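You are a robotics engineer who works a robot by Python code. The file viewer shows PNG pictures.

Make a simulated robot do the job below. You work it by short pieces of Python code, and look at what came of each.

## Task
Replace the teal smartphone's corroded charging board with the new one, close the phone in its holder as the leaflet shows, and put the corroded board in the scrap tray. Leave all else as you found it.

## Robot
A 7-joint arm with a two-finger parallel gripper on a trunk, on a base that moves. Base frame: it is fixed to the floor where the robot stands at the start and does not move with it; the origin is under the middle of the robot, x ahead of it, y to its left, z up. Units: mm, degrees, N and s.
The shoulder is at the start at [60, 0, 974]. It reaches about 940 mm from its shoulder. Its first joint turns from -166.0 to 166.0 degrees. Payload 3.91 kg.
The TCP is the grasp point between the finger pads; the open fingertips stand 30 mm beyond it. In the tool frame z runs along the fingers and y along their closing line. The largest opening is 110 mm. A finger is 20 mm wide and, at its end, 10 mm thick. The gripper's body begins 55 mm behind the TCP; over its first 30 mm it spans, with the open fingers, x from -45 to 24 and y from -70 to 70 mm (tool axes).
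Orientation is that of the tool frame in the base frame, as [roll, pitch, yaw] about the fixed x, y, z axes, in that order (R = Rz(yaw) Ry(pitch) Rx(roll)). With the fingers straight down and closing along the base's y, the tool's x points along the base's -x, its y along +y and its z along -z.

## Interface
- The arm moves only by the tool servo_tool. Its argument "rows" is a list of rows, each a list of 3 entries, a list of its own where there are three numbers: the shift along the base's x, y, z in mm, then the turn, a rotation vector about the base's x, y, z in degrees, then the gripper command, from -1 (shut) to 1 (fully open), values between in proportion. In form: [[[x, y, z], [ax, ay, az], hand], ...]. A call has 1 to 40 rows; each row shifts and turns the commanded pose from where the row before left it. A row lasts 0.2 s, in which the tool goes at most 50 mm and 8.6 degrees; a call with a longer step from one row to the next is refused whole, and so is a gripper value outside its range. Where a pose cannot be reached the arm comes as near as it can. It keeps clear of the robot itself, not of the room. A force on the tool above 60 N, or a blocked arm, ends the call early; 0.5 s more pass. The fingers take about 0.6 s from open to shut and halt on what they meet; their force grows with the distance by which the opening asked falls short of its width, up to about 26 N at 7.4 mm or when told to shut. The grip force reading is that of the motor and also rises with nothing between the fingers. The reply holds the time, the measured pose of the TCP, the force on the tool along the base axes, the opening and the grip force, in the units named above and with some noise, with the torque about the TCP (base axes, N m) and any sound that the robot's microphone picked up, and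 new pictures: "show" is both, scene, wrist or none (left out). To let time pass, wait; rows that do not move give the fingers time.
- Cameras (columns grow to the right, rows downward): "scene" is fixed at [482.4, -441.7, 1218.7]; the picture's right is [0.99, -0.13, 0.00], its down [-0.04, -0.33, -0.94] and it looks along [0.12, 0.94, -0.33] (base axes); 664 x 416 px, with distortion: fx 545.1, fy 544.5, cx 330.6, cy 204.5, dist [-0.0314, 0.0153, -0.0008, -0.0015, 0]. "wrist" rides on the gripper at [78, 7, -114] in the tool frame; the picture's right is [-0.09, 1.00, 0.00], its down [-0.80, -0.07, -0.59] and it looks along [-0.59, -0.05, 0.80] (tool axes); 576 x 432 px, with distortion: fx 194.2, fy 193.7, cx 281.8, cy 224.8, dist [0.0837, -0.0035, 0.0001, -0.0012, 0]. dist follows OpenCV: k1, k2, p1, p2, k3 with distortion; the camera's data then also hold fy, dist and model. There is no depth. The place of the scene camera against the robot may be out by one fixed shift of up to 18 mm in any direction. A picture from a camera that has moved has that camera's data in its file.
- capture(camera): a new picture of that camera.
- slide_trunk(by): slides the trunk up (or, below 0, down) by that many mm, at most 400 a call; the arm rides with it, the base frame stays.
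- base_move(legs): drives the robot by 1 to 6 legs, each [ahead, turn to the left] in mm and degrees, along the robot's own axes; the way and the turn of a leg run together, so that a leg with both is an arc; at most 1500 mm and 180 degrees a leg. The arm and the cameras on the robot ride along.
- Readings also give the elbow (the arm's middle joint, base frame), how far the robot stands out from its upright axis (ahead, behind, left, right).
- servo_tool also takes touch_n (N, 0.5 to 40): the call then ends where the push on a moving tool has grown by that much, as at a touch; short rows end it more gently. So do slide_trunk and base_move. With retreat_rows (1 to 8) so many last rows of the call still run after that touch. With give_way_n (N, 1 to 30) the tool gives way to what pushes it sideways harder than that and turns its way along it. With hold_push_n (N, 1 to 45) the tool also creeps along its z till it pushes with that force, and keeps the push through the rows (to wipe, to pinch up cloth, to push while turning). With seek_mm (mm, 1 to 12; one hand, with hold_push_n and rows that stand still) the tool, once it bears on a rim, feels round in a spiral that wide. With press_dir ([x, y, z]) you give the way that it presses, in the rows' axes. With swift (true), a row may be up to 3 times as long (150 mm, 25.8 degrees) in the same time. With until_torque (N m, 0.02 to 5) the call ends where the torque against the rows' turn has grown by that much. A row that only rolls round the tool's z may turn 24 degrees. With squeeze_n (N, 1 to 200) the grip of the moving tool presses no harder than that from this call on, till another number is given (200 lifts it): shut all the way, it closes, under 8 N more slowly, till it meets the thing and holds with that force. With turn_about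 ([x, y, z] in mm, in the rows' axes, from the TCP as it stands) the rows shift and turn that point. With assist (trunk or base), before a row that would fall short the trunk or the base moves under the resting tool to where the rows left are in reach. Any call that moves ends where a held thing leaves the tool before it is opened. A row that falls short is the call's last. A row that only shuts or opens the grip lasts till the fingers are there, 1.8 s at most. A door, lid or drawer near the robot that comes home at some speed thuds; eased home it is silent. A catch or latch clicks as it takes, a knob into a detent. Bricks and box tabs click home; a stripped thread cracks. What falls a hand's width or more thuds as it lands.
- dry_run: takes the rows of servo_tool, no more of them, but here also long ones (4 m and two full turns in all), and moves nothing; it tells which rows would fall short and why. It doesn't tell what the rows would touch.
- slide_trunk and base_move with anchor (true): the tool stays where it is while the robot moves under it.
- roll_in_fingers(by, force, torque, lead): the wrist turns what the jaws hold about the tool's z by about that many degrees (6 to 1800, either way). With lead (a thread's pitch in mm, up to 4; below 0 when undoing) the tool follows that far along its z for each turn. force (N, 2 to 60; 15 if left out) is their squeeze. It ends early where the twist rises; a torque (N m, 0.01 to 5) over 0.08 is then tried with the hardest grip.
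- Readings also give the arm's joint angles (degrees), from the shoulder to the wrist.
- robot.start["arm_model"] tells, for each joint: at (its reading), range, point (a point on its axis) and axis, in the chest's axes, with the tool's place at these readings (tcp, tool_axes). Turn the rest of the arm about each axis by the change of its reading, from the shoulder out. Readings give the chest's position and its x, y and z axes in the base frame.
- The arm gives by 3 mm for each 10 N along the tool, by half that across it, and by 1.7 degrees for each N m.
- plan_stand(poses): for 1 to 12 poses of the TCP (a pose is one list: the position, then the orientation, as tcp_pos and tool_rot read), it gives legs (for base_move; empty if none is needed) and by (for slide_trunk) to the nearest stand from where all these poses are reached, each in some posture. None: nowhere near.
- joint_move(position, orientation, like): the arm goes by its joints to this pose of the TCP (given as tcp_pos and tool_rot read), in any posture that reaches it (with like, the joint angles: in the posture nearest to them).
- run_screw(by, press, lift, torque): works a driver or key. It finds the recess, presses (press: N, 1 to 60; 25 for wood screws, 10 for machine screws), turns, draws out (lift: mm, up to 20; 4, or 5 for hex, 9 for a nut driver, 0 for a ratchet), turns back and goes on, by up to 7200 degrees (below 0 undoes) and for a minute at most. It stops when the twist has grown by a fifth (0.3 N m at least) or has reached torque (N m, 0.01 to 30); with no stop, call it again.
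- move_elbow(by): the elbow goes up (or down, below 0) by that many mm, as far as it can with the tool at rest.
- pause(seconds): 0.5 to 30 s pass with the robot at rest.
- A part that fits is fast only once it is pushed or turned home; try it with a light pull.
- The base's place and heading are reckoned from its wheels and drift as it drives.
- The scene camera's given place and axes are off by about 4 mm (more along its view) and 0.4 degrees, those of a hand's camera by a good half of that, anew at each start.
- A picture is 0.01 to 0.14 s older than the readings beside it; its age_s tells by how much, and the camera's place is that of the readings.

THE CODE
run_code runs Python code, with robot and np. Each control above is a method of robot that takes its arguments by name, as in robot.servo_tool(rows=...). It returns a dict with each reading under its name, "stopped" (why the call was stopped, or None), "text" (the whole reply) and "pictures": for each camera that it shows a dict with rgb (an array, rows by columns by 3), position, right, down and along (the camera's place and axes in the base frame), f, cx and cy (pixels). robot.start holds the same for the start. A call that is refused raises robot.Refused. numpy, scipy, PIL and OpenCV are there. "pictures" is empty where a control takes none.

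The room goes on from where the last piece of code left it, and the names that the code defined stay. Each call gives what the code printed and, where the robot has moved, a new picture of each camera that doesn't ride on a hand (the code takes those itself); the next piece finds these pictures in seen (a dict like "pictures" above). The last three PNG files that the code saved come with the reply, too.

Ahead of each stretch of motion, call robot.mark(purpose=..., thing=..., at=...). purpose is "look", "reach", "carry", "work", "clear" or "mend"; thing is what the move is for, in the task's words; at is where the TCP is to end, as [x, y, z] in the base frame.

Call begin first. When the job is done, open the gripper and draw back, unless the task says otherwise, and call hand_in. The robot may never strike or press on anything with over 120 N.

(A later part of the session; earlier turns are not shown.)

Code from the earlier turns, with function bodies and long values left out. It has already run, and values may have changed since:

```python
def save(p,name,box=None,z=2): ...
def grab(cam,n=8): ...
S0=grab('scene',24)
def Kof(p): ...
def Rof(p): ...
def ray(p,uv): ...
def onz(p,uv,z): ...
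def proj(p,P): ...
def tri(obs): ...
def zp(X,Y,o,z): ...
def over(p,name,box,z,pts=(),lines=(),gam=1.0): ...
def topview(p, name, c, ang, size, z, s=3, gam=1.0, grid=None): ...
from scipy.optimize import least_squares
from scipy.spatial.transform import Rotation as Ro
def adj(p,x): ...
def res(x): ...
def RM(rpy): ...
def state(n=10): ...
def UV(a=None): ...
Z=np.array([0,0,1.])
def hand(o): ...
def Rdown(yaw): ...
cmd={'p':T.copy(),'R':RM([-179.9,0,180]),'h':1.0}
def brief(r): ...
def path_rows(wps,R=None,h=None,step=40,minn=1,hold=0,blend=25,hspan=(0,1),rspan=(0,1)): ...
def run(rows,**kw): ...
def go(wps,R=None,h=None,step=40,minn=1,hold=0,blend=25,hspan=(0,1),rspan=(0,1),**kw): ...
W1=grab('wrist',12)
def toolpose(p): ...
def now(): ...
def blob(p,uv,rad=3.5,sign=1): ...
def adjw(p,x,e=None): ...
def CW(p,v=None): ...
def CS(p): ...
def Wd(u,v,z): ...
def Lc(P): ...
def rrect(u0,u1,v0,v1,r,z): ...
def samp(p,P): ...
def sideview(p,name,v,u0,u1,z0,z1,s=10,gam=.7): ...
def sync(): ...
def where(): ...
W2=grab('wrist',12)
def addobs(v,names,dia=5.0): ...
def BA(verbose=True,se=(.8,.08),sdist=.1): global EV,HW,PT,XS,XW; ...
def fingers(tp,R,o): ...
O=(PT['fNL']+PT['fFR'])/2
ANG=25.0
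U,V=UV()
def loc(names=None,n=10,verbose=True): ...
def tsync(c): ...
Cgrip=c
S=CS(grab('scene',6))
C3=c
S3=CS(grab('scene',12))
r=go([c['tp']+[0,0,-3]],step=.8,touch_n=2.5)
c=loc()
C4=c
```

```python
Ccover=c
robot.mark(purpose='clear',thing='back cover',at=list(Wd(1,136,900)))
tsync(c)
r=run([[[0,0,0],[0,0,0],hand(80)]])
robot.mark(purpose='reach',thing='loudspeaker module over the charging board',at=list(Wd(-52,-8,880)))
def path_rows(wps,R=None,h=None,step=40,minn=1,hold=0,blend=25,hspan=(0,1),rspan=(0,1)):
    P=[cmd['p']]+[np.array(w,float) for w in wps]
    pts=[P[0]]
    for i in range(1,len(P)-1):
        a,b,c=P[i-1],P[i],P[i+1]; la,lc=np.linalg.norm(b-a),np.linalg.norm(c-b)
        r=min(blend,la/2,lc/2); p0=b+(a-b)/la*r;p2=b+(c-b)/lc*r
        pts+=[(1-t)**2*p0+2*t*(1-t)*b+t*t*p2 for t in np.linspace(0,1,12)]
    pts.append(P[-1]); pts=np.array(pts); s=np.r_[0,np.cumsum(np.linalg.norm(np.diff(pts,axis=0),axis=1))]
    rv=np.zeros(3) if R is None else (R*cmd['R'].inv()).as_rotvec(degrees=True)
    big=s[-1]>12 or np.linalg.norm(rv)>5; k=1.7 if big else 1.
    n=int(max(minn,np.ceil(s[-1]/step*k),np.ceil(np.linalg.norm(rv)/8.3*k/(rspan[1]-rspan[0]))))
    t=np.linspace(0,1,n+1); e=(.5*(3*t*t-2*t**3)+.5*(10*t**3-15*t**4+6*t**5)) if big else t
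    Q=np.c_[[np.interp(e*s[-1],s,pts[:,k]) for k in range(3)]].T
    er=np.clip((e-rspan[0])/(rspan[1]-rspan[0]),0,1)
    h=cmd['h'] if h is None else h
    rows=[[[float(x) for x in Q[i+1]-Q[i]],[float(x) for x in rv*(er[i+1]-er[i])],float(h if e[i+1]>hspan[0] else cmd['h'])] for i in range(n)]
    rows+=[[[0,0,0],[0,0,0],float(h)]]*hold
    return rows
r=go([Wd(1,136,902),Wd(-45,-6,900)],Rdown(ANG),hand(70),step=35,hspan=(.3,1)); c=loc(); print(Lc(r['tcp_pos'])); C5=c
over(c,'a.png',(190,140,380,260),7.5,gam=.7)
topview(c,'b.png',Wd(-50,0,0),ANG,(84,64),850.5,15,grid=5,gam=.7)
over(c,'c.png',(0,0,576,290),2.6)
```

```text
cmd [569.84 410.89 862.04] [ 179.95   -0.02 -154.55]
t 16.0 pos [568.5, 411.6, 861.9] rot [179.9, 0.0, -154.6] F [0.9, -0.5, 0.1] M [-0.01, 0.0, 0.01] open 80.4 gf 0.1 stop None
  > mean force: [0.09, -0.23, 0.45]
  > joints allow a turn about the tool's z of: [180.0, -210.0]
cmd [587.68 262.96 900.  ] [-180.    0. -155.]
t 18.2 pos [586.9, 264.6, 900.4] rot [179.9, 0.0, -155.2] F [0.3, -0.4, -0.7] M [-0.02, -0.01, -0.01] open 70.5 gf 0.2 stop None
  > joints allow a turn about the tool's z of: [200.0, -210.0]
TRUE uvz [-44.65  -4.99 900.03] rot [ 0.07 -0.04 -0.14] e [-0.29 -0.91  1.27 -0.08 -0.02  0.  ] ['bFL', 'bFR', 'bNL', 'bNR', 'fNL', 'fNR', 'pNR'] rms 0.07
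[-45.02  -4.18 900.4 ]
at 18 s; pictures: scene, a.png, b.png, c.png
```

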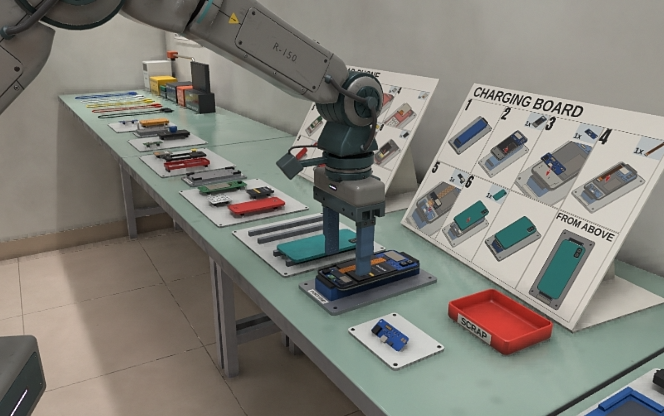

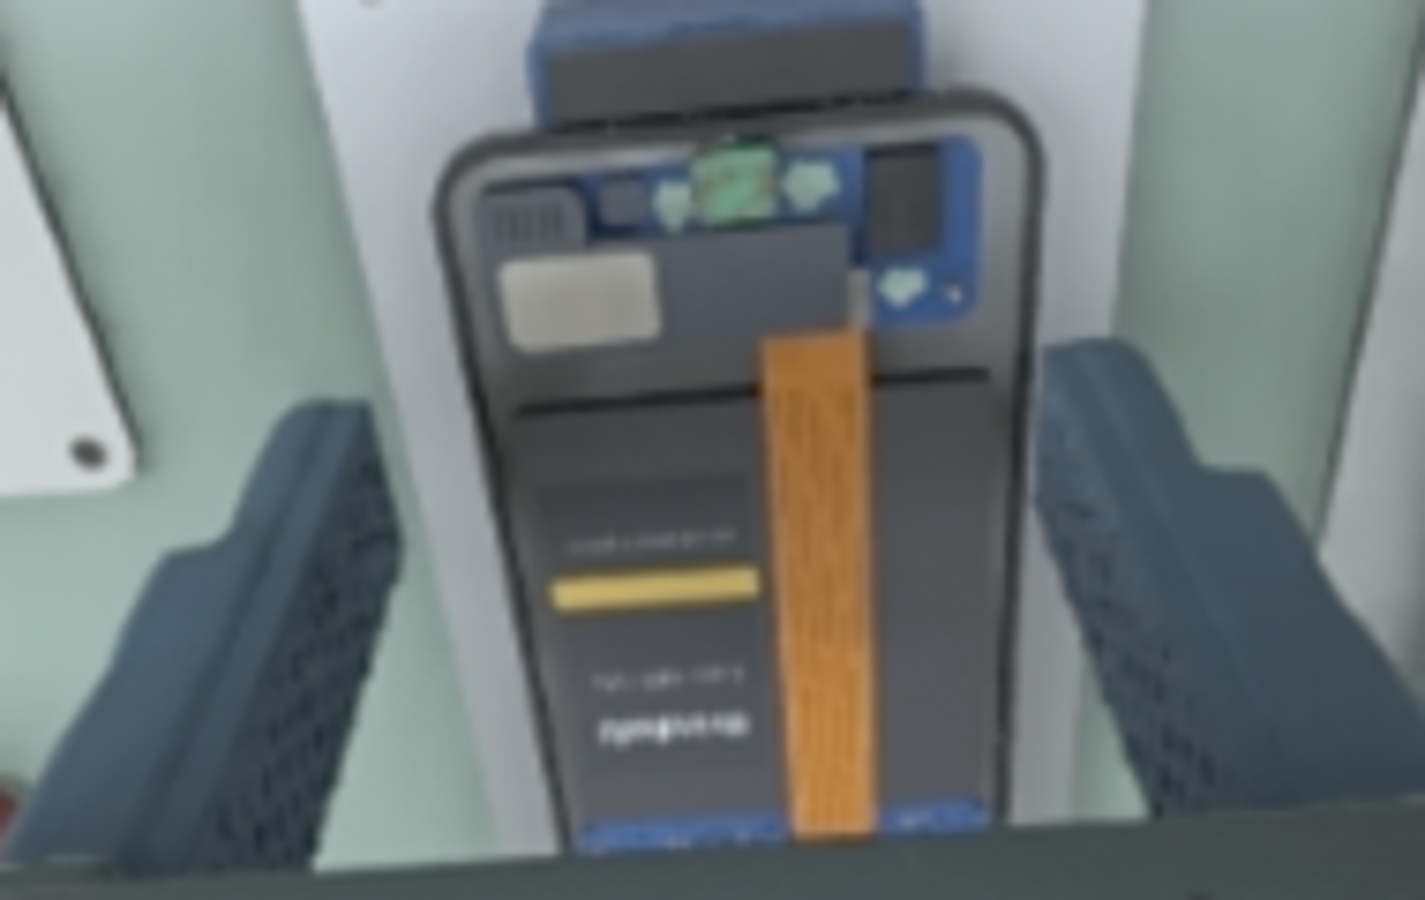

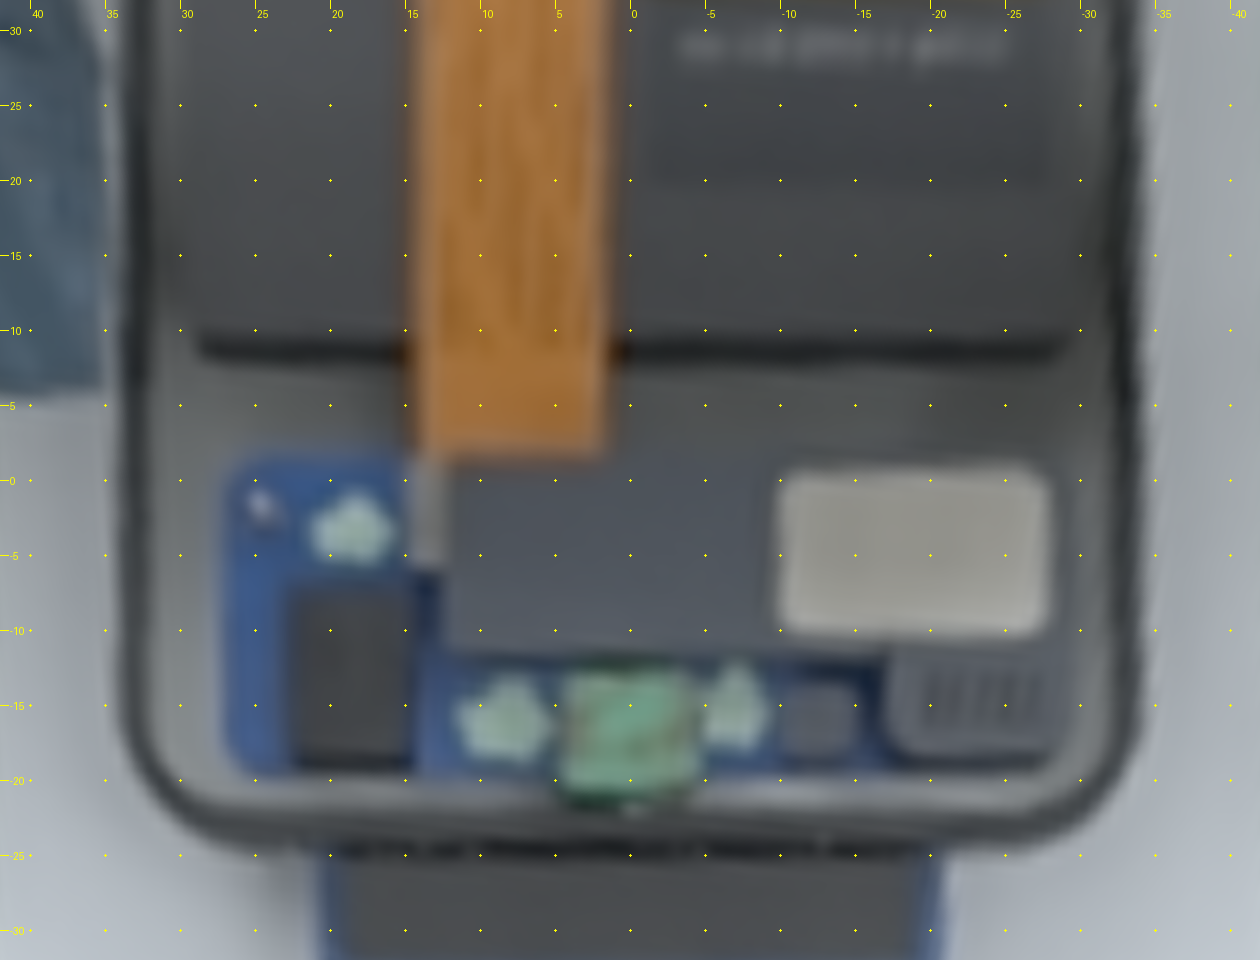

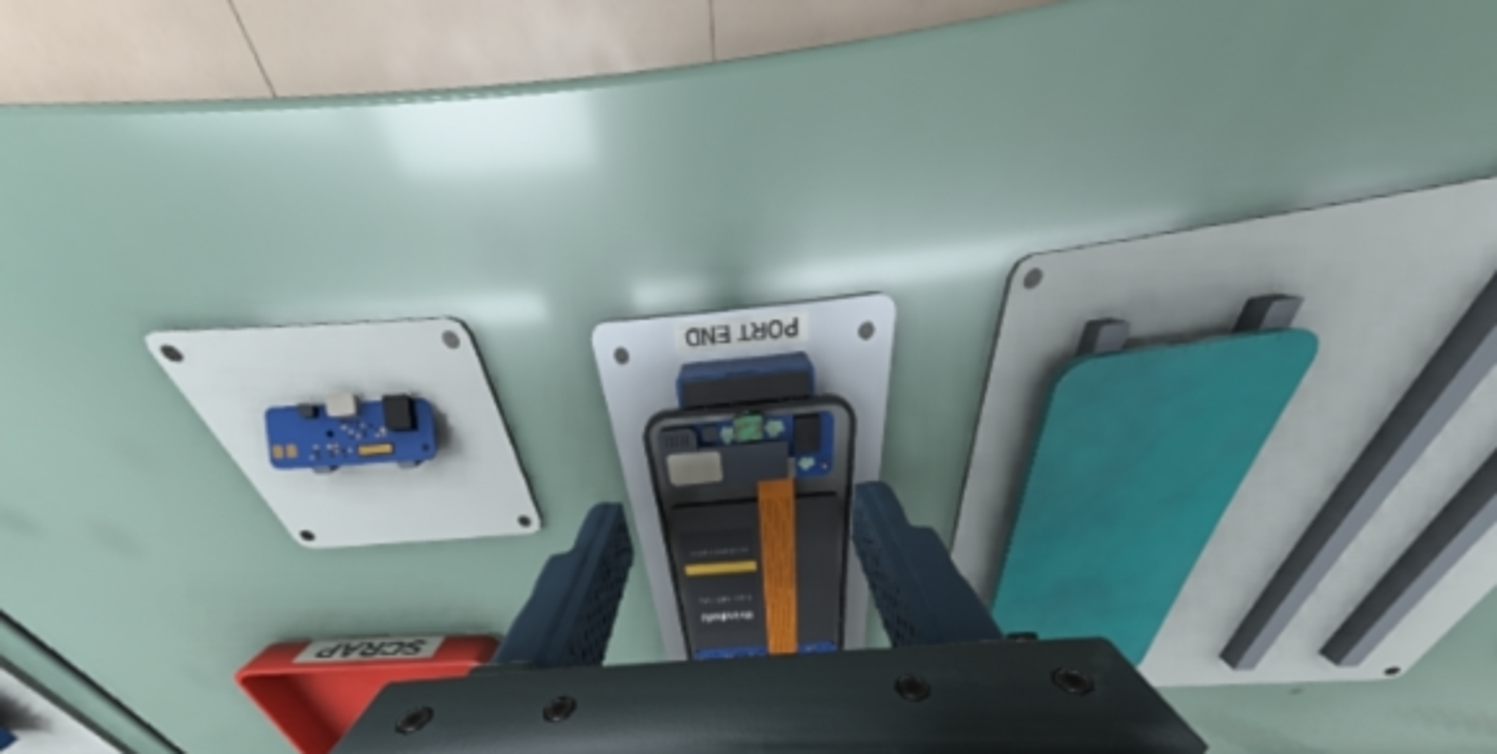

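```python
def refit(c,extra):
    w=c['raw'];obs=dict(c['obs'])
    for k,rad in extra.items(): obs[k]=blob(w,proj(c,PT[k])[0],rad)
    f=lambda e:np.r_[((proj(adjw(w,XW,e),[PT[k] for k in obs])-np.array(list(obs.values())))/.1).ravel(),e[:3]/1.,e[3:]/.07]
    e=least_squares(f,c['e']).x; q=adjw(w,XW,e); tp,R=toolpose(w); q['tp']=tp+e[:3]; q['R']=Ro.from_rotvec(np.radians(e[3:])).as_matrix()@R;q['raw']=w;q['obs']=obs;q['e']=e; print(e.round(2),f(e).round(1),Lc(q['tp'])); return q
C4=refit(C4,{'pFFL':5});C3=refit(C3,{'pFFL':5})
topview(C4,'a.png',Wd(-50,0,0),ANG,(84,64),850.5,15,grid=5,gam=.7)
topview(S3,'b.png',Wd(-50,0,0),ANG,(84,64),850.5,15,grid=5,gam=.6)
for q in(C4,C5,S3): print(Lc(q['position']))
over(S3,'c.png',(315,255,375,300),22,gam=.55)
```

```text
[ 0.53 -0.86 -1.19 -0.35  0.02  0.28] [-1.8 -0.   1.5  1.1  0.6 -2.2  0.5 -0.9 -1.2 -5.   0.3  4. ] [  1.16 135.76 860.68]
[ 0.18 -1.06 -0.08 -0.07  0.02  0.01] [-0.3  1.3  0.5 -1.2 -0.4  0.1  0.2 -1.1 -0.1 -1.   0.2  0.1] [ -0.17 135.65 863.53]
[-76.73 140.28 972.15]
[-122.92   -0.08 1011.22]
[-441.27 -594.73 1208.17]
at 18 s; pictures: a.png, b.png, c.png
```

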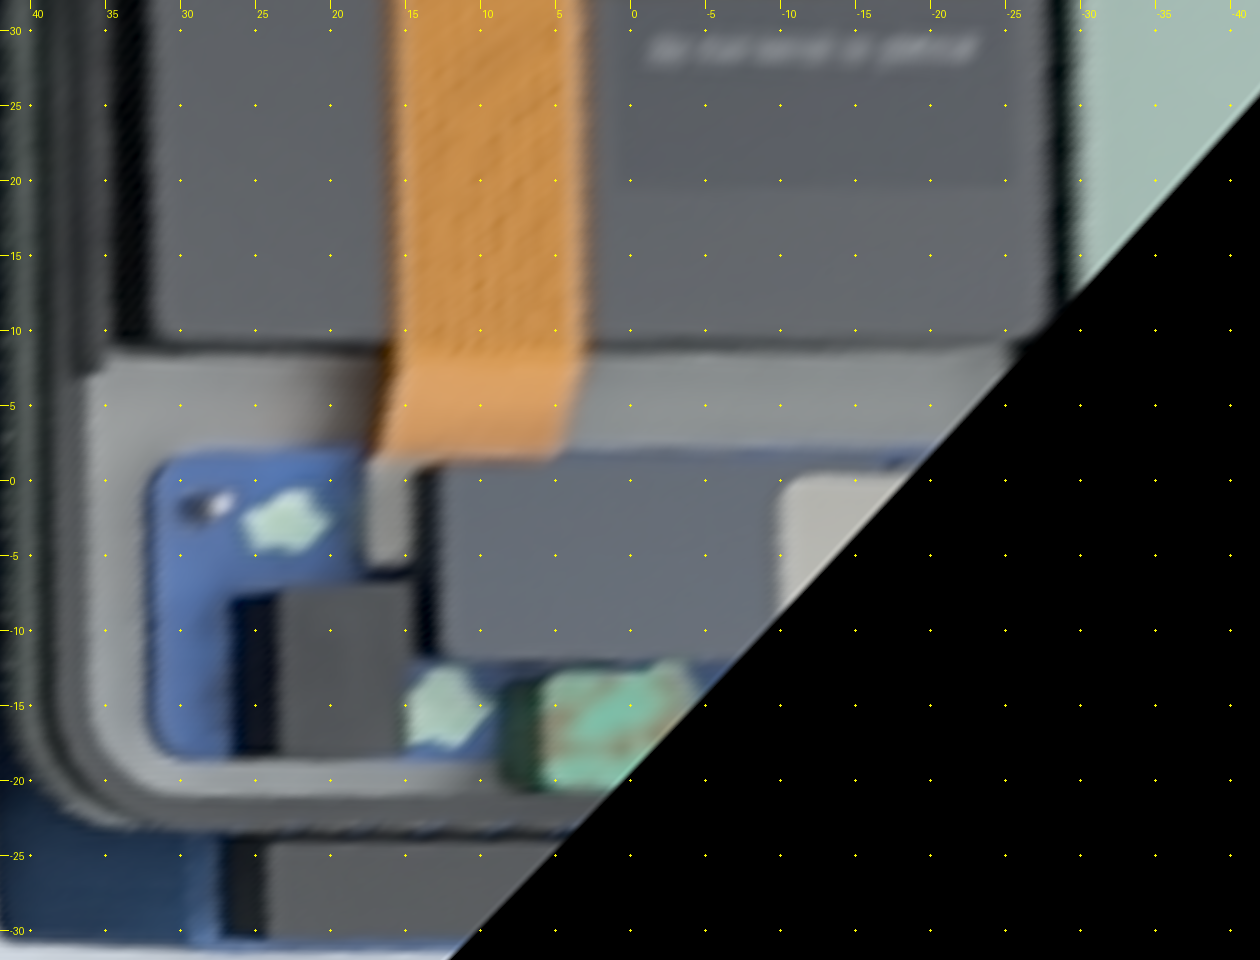

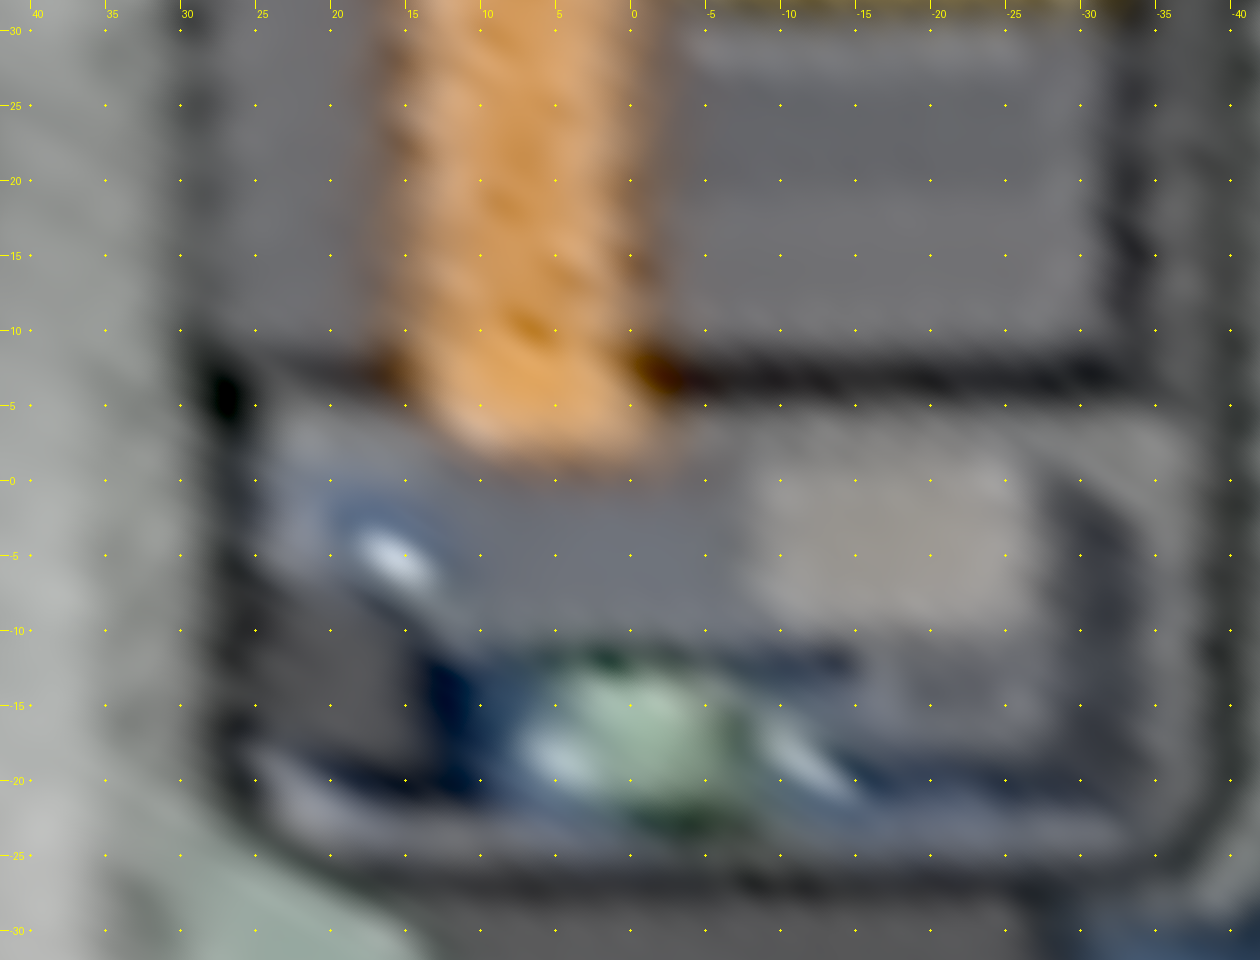

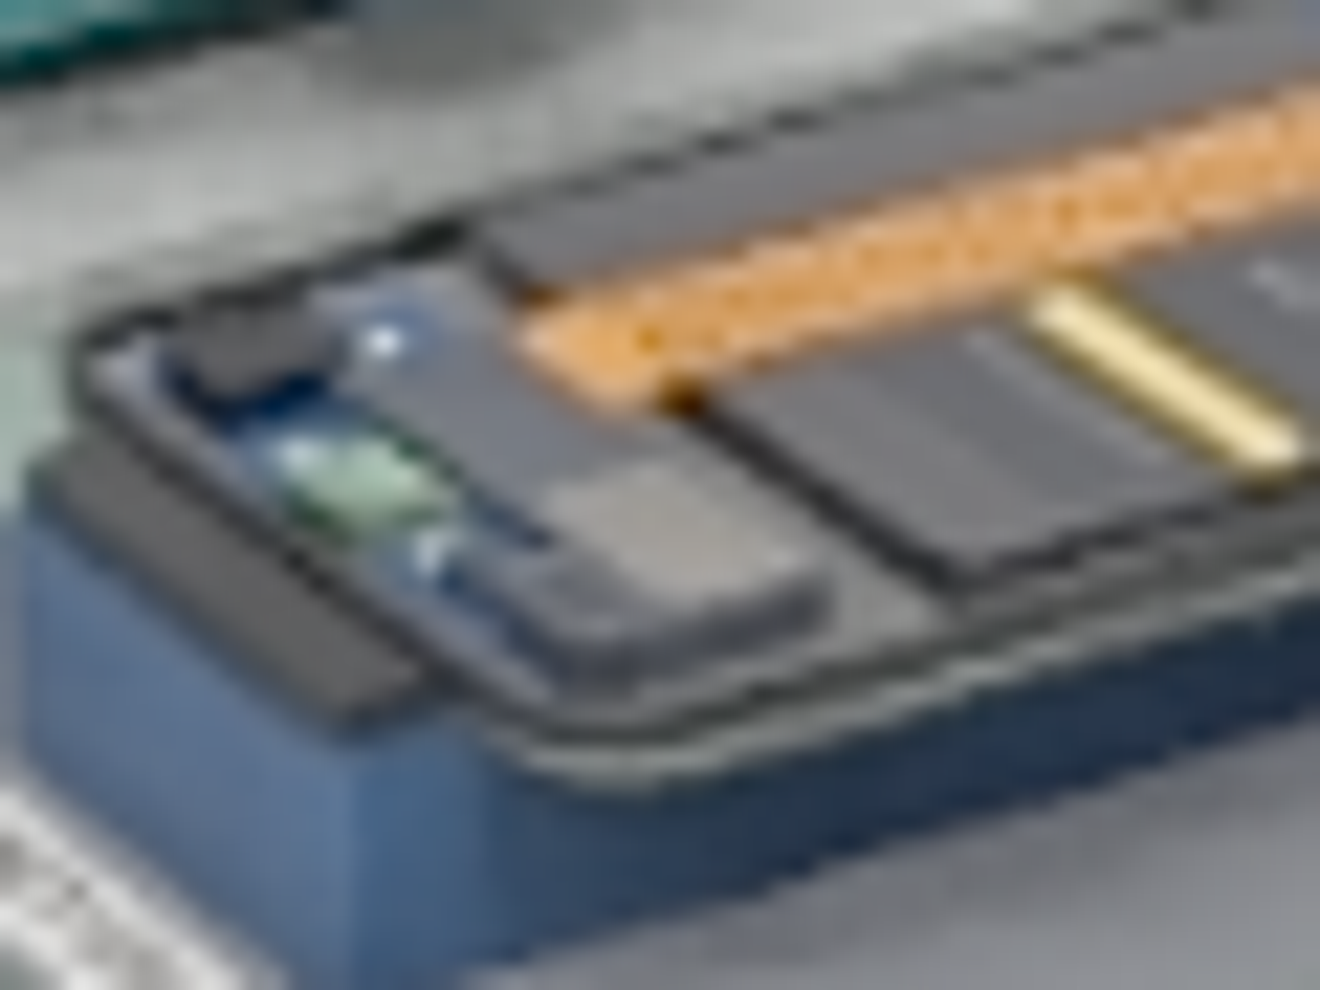

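```python
from scipy.signal import find_peaks
def edges_v(c,u0,u1,v0,v1,z=850.5,thr=4):
    vs=np.arange(v0,v1,.1);us=np.arange(u0,u1,.25)
    P=O+us[:,None,None]*U+vs[None,:,None]*V+z*Z; a=samp(c,P).mean(0); g=np.gradient(a,.1,axis=0); m=np.linalg.norm(g,axis=1)/1.7
    return [(round(vs[i],1),int(np.sign(g[i].sum())*m[i])) for i in find_peaks(m,height=thr,prominence=thr/2)[0]]
def edges_u(c,u0,u1,v0,v1,z=850.5,thr=4):
    us=np.arange(u0,u1,.1);vs=np.arange(v0,v1,.25)
    P=O+us[None,:,None]*U+vs[:,None,None]*V+z*Z; a=samp(c,P).mean(0); g=np.gradient(a,.1,axis=0); m=np.linalg.norm(g,axis=1)/1.7
    return [(round(us[i],1),int(np.sign(g[i].sum())*m[i])) for i in find_peaks(m,height=thr,prominence=thr/2)[0]]
fm=lambda L:' '.join('%.1f(%d)'%x for x in L)
for nm,a in [('yellow bar',(-15,-13,-45,45)),('battery',(-37,-32,-45,45)),('gap',(-46,-44,-45,45)),('speaker',(-55,-52.5,-45,45)),('spk/jack',(-60,-58,-45,45)),('usb',(-67.5,-64,-45,45))]:
    print(nm)
    for n2,q in(('C5',C5),('C3',C3),('S',S3)): print('  ',n2,fm(edges_v(q,*a)))
for nm,a in [('v19',(-85,45,17,21)),('v8',(-85,50,5,11)),('v0',(-85,-30,-3,0)),('v-22',(-85,45,-25,-19))]:
    print(nm)
    for n2,q in(('C5',C5),('C3',C3)): print('  ',n2,fm(edges_u(q,*a)))
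over(C3,'a.png',(0,85,140,195),10,gam=.6)
over(C3,'b.png',(70,210,190,290),11,gam=.6)
```

```text
yellow bar
   C5 -43.1(18) -34.2(-53) -31.8(22) -28.1(52) -0.8(-57) 1.5(33) 3.3(-13) 4.4(7) 7.9(-4) 9.1(7) 10.2(-5) 11.2(5) 12.2(-10) 14.3(-29) 30.4(7) 31.8(-34) 33.8(48) 37.7(-31) 40.9(7) 42.5(-5)
   C3 -32.0(6) -30.3(-93) -28.4(52) -26.2(95) 0.7(-87) 2.7(55) 4.0(-19) 5.4(-8) 6.1(6) 6.8(-7) 7.7(6) 11.8(-7) 14.9(-54) 31.3(-50) 33.9(31) 35.4(-15) 36.7(10) 37.8(-14) 39.1(38) 40.5(-31) 42.4(11)
   S -41.6(-20) -38.6(10) -35.0(-13) -30.2(59) -26.5(-8) -6.0(4) -3.0(-37) 1.4(15) 4.2(-7) 6.4(5) 10.1(6) 13.8(-16) 27.9(-13) 31.3(19) 36.5(8)
battery
   C5 -43.1(27) -34.3(-63) -31.6(11) 1.9(29) 6.0(8) 7.1(-9) 8.4(7) 11.5(-8) 12.6(12) 14.2(-30) 31.9(-17) 33.7(41) 35.3(-9) 40.1(-4)
   C3 -32.1(4) -30.3(-96) -28.4(56) 2.7(59) 3.9(-20) 5.3(-7) 5.9(6) 6.6(-12) 7.3(10) 8.0(-8) 8.7(8) 10.5(-6) 11.2(6) 12.9(-9) 13.8(21) 14.8(-70) 31.2(-57) 34.0(34) 35.7(-16) 36.8(17) 37.8(-19) 39.1(42) 40.4(-31) 42.3(15)
   S -41.6(-12) -38.0(11) -34.9(-16) -31.3(21) 1.0(24) 13.6(-16) 26.8(-6) 31.6(15)
gap
   C5 -43.0(26) -34.2(-82) -32.3(25) 2.0(32) 13.9(-39) 32.2(-32) 34.1(65) 41.6(6) 42.8(-27)
   C3 -25.5(72) -22.5(4) 3.4(38) 15.5(-113) 20.2(18) 35.7(-74) 37.8(-35) 39.1(47) 40.4(-40) 42.3(15)
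   S -42.1(-21) -38.9(11) -20.4(5) -15.1(-4) -13.1(5) -11.0(-5) -0.5(29) 12.7(-33) 20.6(6) 24.4(-22) 29.4(27) 35.9(11)
speaker
   C5 -43.1(30) -34.3(-66) -31.8(30) -29.6(-12) -27.9(47) -26.2(-5) -11.7(5) -9.9(-44) 12.3(20) 14.7(-25) 16.3(39) 20.9(-50) 27.1(19) 31.9(-36) 34.4(69) 35.6(-6) 41.7(6) 42.9(-53)
   C3 -11.7(4) -10.3(-81) -9.1(6) 12.2(-58) 14.1(75) 17.1(-68) 18.2(18) 20.4(53) 22.3(-5) 23.6(7) 24.9(-66) 27.6(-6) 29.5(12) 31.2(-68) 32.1(70) 34.0(8) 35.7(-70) 37.8(-41) 39.1(42) 40.3(-34) 42.2(18)
   S -42.3(-23) -37.7(18) -34.0(-20) -27.2(22) -8.5(-12) 14.9(29) 17.7(-30) 20.3(13) 24.4(-21) 29.0(27) 32.9(-5) 36.6(13)
spk/jack
   C5 -43.0(42) -38.6(-4) -35.5(5) -34.2(-81) -31.8(32) -29.6(-8) -27.5(46) -10.1(-46) 12.5(-23) 14.5(9) 23.2(18) 27.4(29) 31.8(-38) 34.1(72) 38.5(4) 43.2(-46)
   C3 -10.4(-85) -9.2(6) 12.3(-74) 14.2(49) 23.0(-47) 26.3(57) 31.2(-62) 32.1(83) 34.3(8) 35.7(-74) 37.8(-44) 39.1(42) 40.3(-32) 42.2(20)
   S -41.8(-17) -37.9(19) -34.3(-17) -27.7(17) -18.8(-5) -12.4(4) -9.7(-11) 13.9(-17) 17.0(6) 23.7(-8) 28.7(21) 35.7(15) 40.7(-5)
usb
   C5 -43.1(40) -34.1(-70) -32.0(34) -29.5(-17) -27.4(-5) -25.5(-5) -24.6(6) -22.9(5) -22.0(-6) -20.4(-4) -19.4(11) -17.1(-29) -15.1(24) -10.3(-6) -8.7(40) -7.2(-6) -5.0(-38) -3.9(11) -2.3(10) 2.4(-11) 4.1(-22) 5.9(36) 8.3(5) 11.2(-35) 14.1(-26) 23.2(19) 27.2(42) 32.0(-45) 34.0(62) 37.9(4) 41.5(4) 43.0(-43)
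   C3 -7.9(-16) -5.4(45) -4.2(42) -1.6(15) 3.3(-13) 5.5(-78) 8.7(43) 10.1(55) 14.4(-107) 15.6(5) 23.0(-46) 26.3(52) 28.0(16) 31.1(-47) 32.0(76) 33.8(8) 35.4(-66) 37.6(-42) 38.9(41) 40.2(-36) 42.2(25)
   S -41.6(-23) -38.1(17) -34.1(-12) -27.9(13) -24.5(-4) -18.6(7) -15.6(-5) -11.5(12) -8.7(-15) -4.4(21) 2.6(-13) 7.0(-18) 14.6(10) 25.0(-8) 28.8(22) 35.7(17)
v19
   C5 -84.6(-14) -83.1(-16) -75.2(-22) -73.9(14) -71.9(34) -69.7(-59) -68.2(18) -55.2(52) -51.7(-37) -48.4(9) -42.3(-22) -40.7(19) 30.8(10) 34.0(-17)
   C3 -83.9(-24) -81.8(-149) -80.9(-38) -74.5(-80) -73.6(68) -72.7(-6) -72.2(-5) -71.2(97) -69.7(8) -69.0(-117) -68.1(7) -57.0(-15) -53.4(23) -52.5(-17) -50.8(-7) -48.0(-24) -42.8(4) -41.8(-49) -40.7(53) -39.7(-4) 28.1(-9) 32.1(-4) 36.9(12) 42.0(-18)
v8
   C5 -83.0(-19) -75.3(-24) -73.9(30) -71.9(24) -70.1(-15) -68.3(42) -64.8(-22) -62.9(-28) -61.5(27) -48.1(25) -41.4(-4) 33.9(-33)
   C3 -84.6(8) -84.0(-43) -81.8(-184) -80.9(-30) -75.2(5) -74.5(-66) -73.5(67) -72.9(-5) -71.1(-6) -70.4(-7) -68.9(-7) -67.6(13) -65.9(13) -64.3(-15) -63.5(10) -62.8(-9) -62.1(57) -61.4(-4) -48.7(69) -46.2(8) -41.6(-14) -22.4(-4) 32.6(-38) 39.9(6) 41.6(-14) 43.7(42) 45.8(-15)
v0
   C5 -83.8(-24) -82.1(-10) -75.5(-26) -73.9(18) -72.4(12) -70.4(39) -68.5(-11) -66.6(12) -62.8(-46) -61.4(27) -42.6(-21) -40.5(17)
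   C3 -84.6(8) -84.0(-43) -81.8(-190) -80.8(-28) -74.5(-68) -73.6(56) -72.1(-5) -71.2(77) -68.4(-17) -66.5(17) -64.6(-13) -63.0(-68) -62.0(27) -48.0(49) -42.9(5) -41.9(-72) -40.7(38) -30.8(-5)
v-22
   C5 -83.5(-11) -79.6(-5) -74.8(-43) -71.9(53) -69.7(-56) -68.3(34) -66.7(-8) -62.8(7) -60.3(51) -58.6(-8) -49.4(-46) -42.4(-19) -40.6(19) -22.1(15) -20.1(-10) -15.9(46) -11.4(-44) 0.4(12) 3.2(-11) 8.9(35) 12.5(-30) 29.0(11) 34.2(-18)
   C3 -84.7(8) -84.1(-44) -82.0(-193) -81.0(-28) -74.7(-70) -73.9(57) -72.3(-6) -71.5(90) -70.3(29) -69.3(-79) -67.9(-59) -65.3(70) -64.1(-37) -62.7(43) -61.8(-10) -60.9(148) -60.2(-15) -51.0(8) -50.0(-89) -48.3(25) -41.6(-39) -40.6(16) -30.9(-8) -22.3(24) -20.7(-25) -16.2(85) -12.1(-79) 0.2(20) 2.0(-20) 8.4(43) 12.2(-36) 18.4(5) 28.7(17) 32.3(7) 36.1(-11) 41.1(-26)
at 18 s; pictures: a.png, b.png
```

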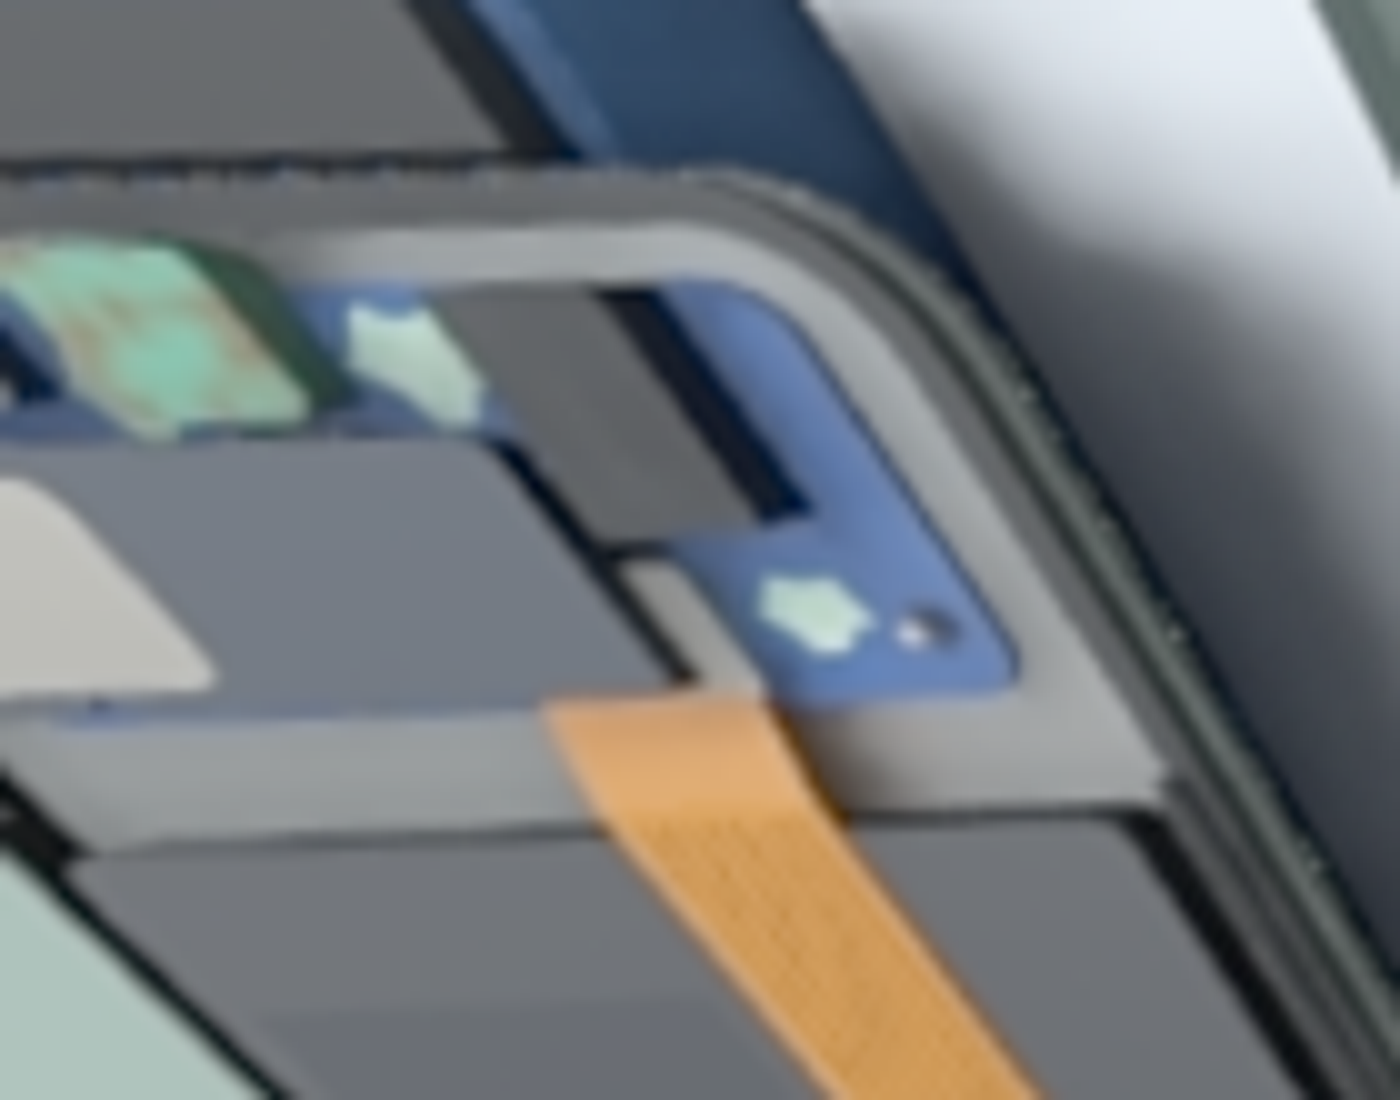

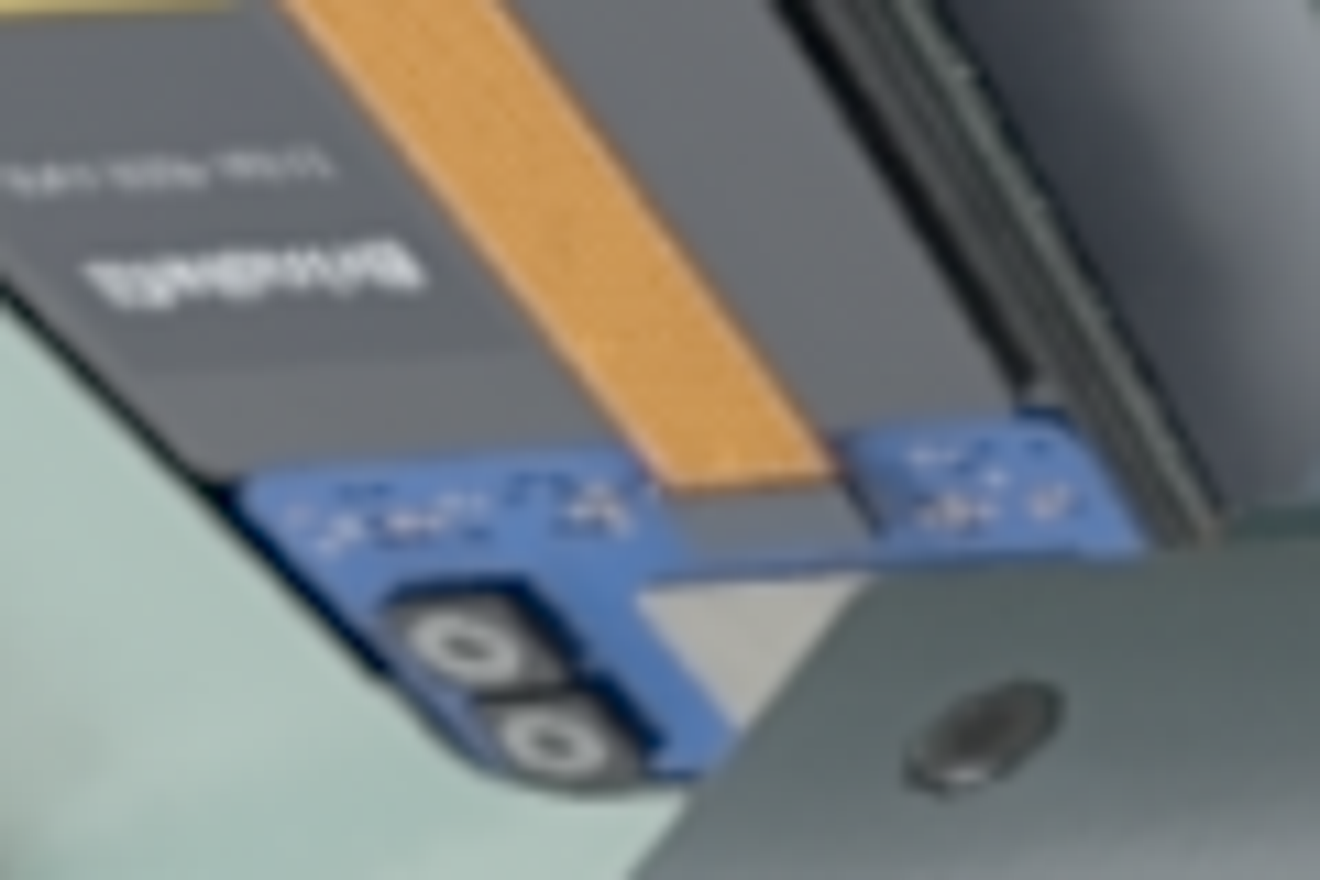

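```python
w1=CW(W1,'W1');w2=CW(W2,'W2');s0=CS(S0)
over(C5,'a.png',(90,140,180,195),15,gam=.7)
over(Cgrip,'b.png',(10,80,125,145),12,gam=.7)
over(s0,'c.png',(362,312,418,358),22,gam=.7)
```

```text
at 18 s; pictures: a.png, b.png, c.png
```

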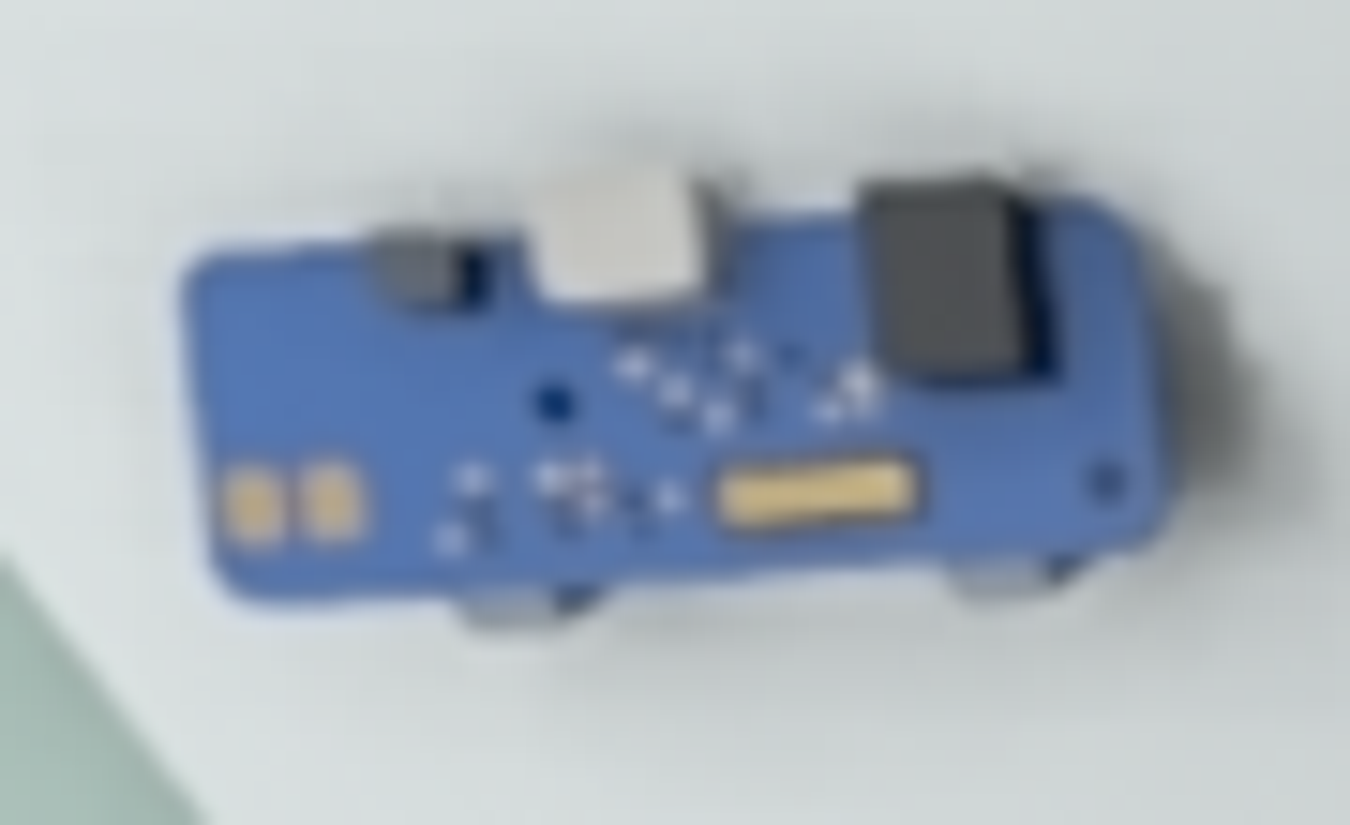

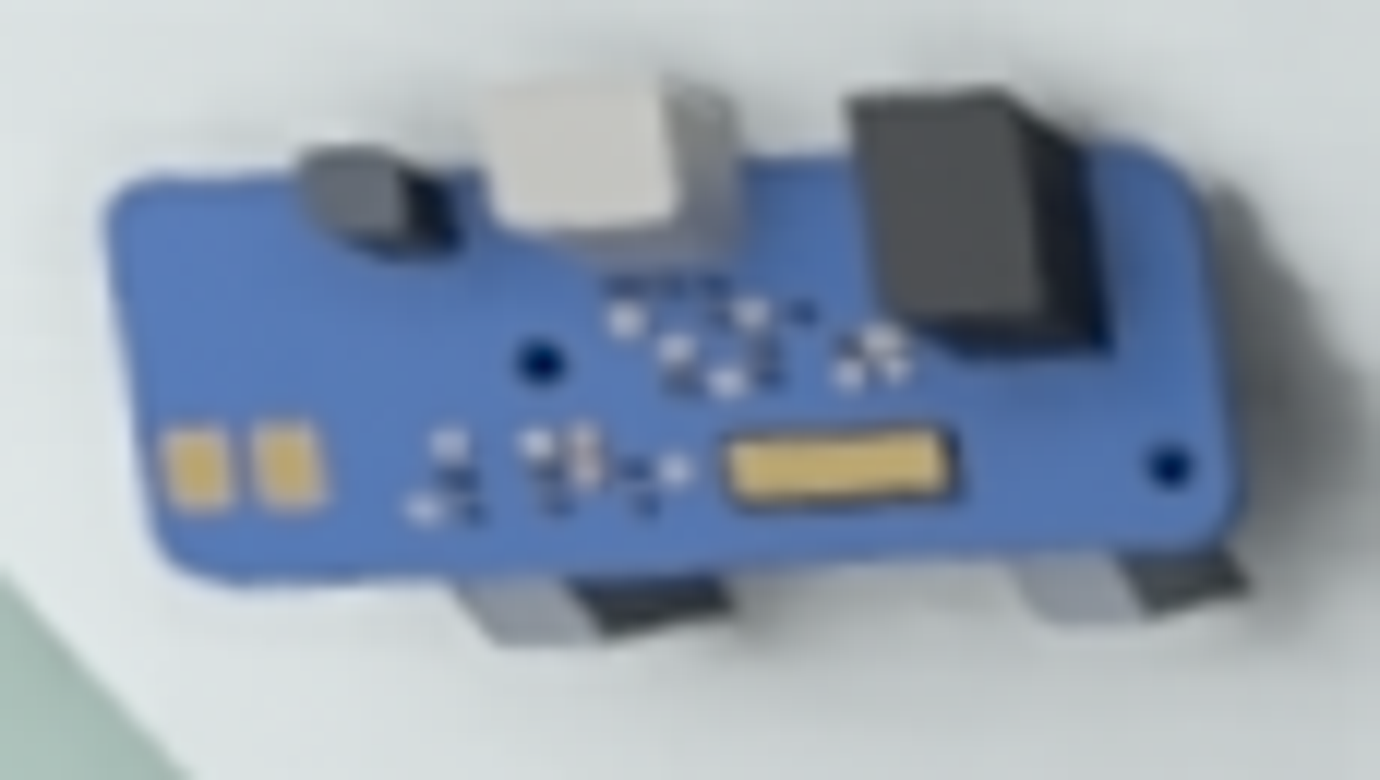

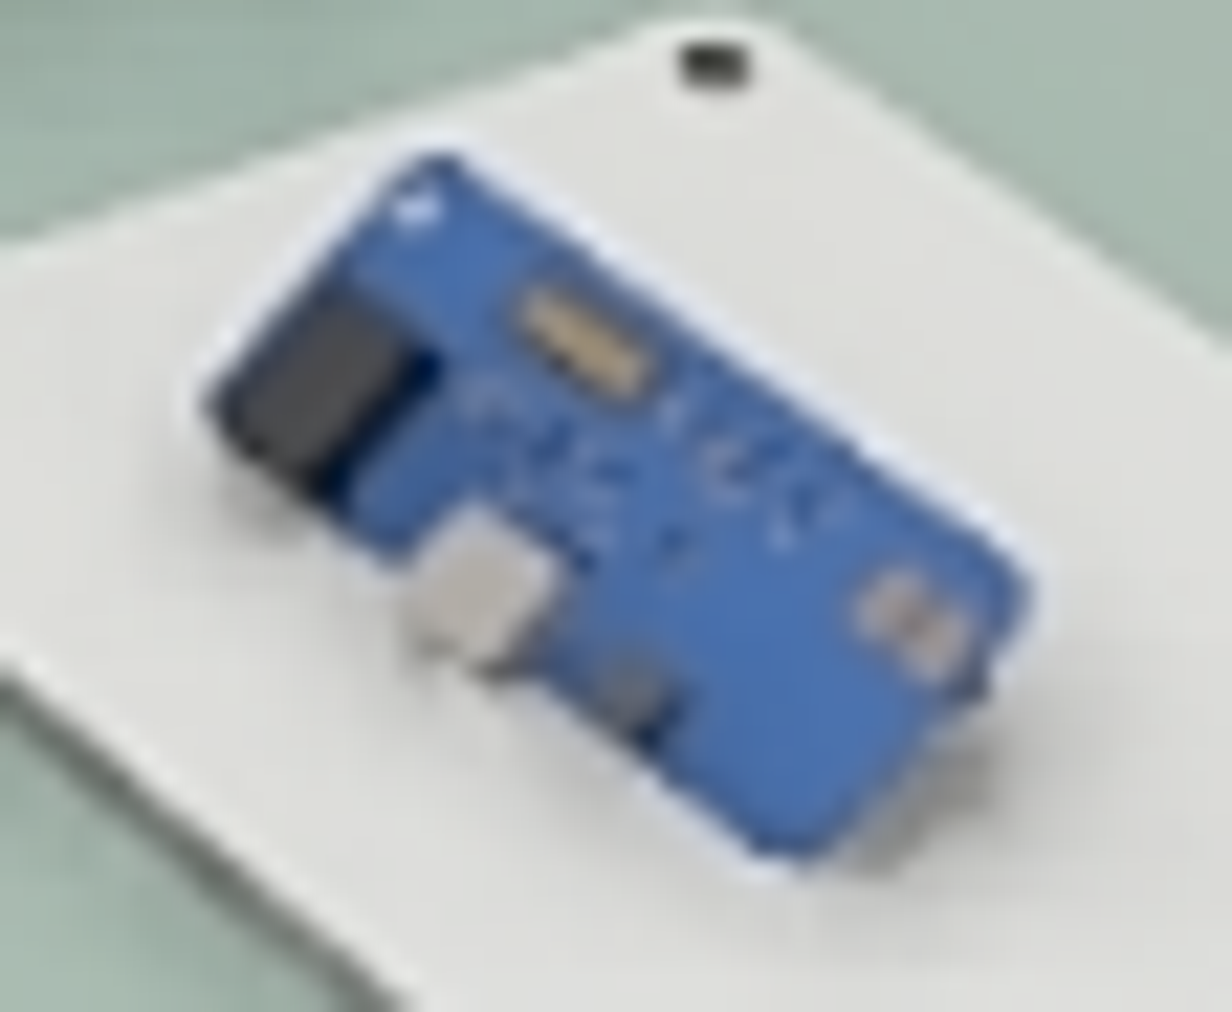

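```python
F={'holeL':((1106,482),(1168,467),(415,208)),'holeM':((555,402),(541,362),(678,548)),'conn':((816,493),(838,464),(585,340)),'pads':((292,505),(244,468),(912,622)),
'usbtop':((616,238),(580,155),(478,585)),'jacktop':((945,285),(945,205),(320,375)),'mictop':((415,270),(352,190),(630,690)),
'jackFL':((1025,370),(1045,312),None),'jackFR':((895,378),(885,320),(405,335)),'jackNL':((1000,190),(1000,90),None),'jackNR':((862,195),(845,97),(300,455)),
'rib1a':((975,600),(1050,624),None),'rib1b':((1060,592),(1148,617),None),'rib2a':((475,632),(497,645),None),'rib2b':((570,622),(605,638),None)}
for k,(a,b,s_) in F.items():
    ob=[(C5,zp(*a,(90,140),15)),(Cgrip,zp(*b,(10,80),12))]+([(s0,zp(*s_,(362,312),22))] if s_ else [])
    X,e=tri(ob);print(k,Lc(X),e)
```

```text
holeL [ -63.1  -113.82  834.46] [array([0. , 0.1]), array([-0. , -0.1]), array([0., 0.])]
holeM [ -68.54 -145.53  830.65] [array([0.1, 0.2]), array([-0.1,  0. ]), array([-0.1,  0.1])]
conn [ -63.71 -130.62  834.69] [array([ 0., -0.]), array([-0. ,  0.2]), array([-0.1,  0. ])]
pads [ -64.45 -161.38  833.43] [array([ 0.1, -0.1]), array([-0.1, -0. ]), array([ 0.1, -0. ])]
usbtop [ -77.18 -138.88  827.67] [array([-0. , -0.1]), array([0.1, 0.2]), array([ 0., -0.])]
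jacktop [ -74.42 -120.06  830.41] [array([-0.3, -0.4]), array([0.5, 0.6]), array([ 0. , -0.1])]
mictop [ -75.99 -151.34  827.43] [array([-0.1, -0.2]), array([0.3, 0.2]), array([ 0.1, -0.1])]
jackFL [ -70.2  -115.02  834.83] [array([-0.,  0.]), array([ 0., -0.])]
jackFR [ -70.27 -123.43  833.8 ] [array([-0.4, -0.4]), array([ 0.8, -0.4]), array([ 0.5, -0.3])]
jackNL [ -79.29 -113.88  830.72] [array([ 0.1, -0.1]), array([-0.2,  0.1])]
jackNR [ -78.87 -123.59  828.25] [array([-0.2, -0.1]), array([0.3, 0.9]), array([-0.3,  0.1])]
rib1a [ -55.53 -126.61  832.56] [array([-0.2,  0.1]), array([ 0.3, -0.2])]
rib1b [ -55.56 -121.53  832.09] [array([-0.1,  0.1]), array([ 0.2, -0.1])]
rib2a [ -55.49 -156.97  832.41] [array([-0.,  0.]), array([ 0., -0.])]
rib2b [ -55.58 -151.51  831.95] [array([-0.,  0.]), array([ 0.1, -0. ])]
at 18 s; pictures: none, as the robot has not moved
```

```python
tsync(C5)
robot.mark(purpose='reach',thing='loudspeaker module over the charging board',at=list(Wd(-58.3,-25.5,879.3)))
rows=path_rows([Wd(-58.3,-25.5,897),Wd(-58.3,-25.5,885)],Rdown(ANG+90),hand(29),step=20,rspan=(0,.85),blend=8)
print(len(rows),robot.dry_run(rows=rows)['text'])
r=run(rows); c=loc(); print(Lc(r['tcp_pos'])); C6=c
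over(c,'a.png',(0,0,576,290),2.6)
over(c,'b.png',(210,150,360,260),9,gam=.65)
S=CS(grab('scene',8)); over(S,'c.png',(310,240,390,305),16,gam=.6,lines=fingers(c['tp'],c['R'],r['opening']))
```

```text
22 every row is in reach
cmd [583.87 239.67 885.  ] [-180.    0.  -65.]
t 22.6 pos [582.4, 240.3, 886.6] rot [-179.9, -0.1, -65.2] F [0.1, 0.2, -0.4] M [0.03, -0.01, -0.02] open 29.5 gf 0.1 stop None
  > joints allow a turn about the tool's z of: [300.0, -120.0]
TRUE uvz [-59.34 -25.77 886.68] rot [-0.18  0.04 89.68] e [ 0.55 -0.38  1.77  0.05 -0.11 -0.05] ['bFL', 'bNL', 'fFR', 'fNR'] rms 0.1
[-59.36 -24.3  886.6 ]
at 23 s; pictures: scene, a.png, b.png, c.png
```

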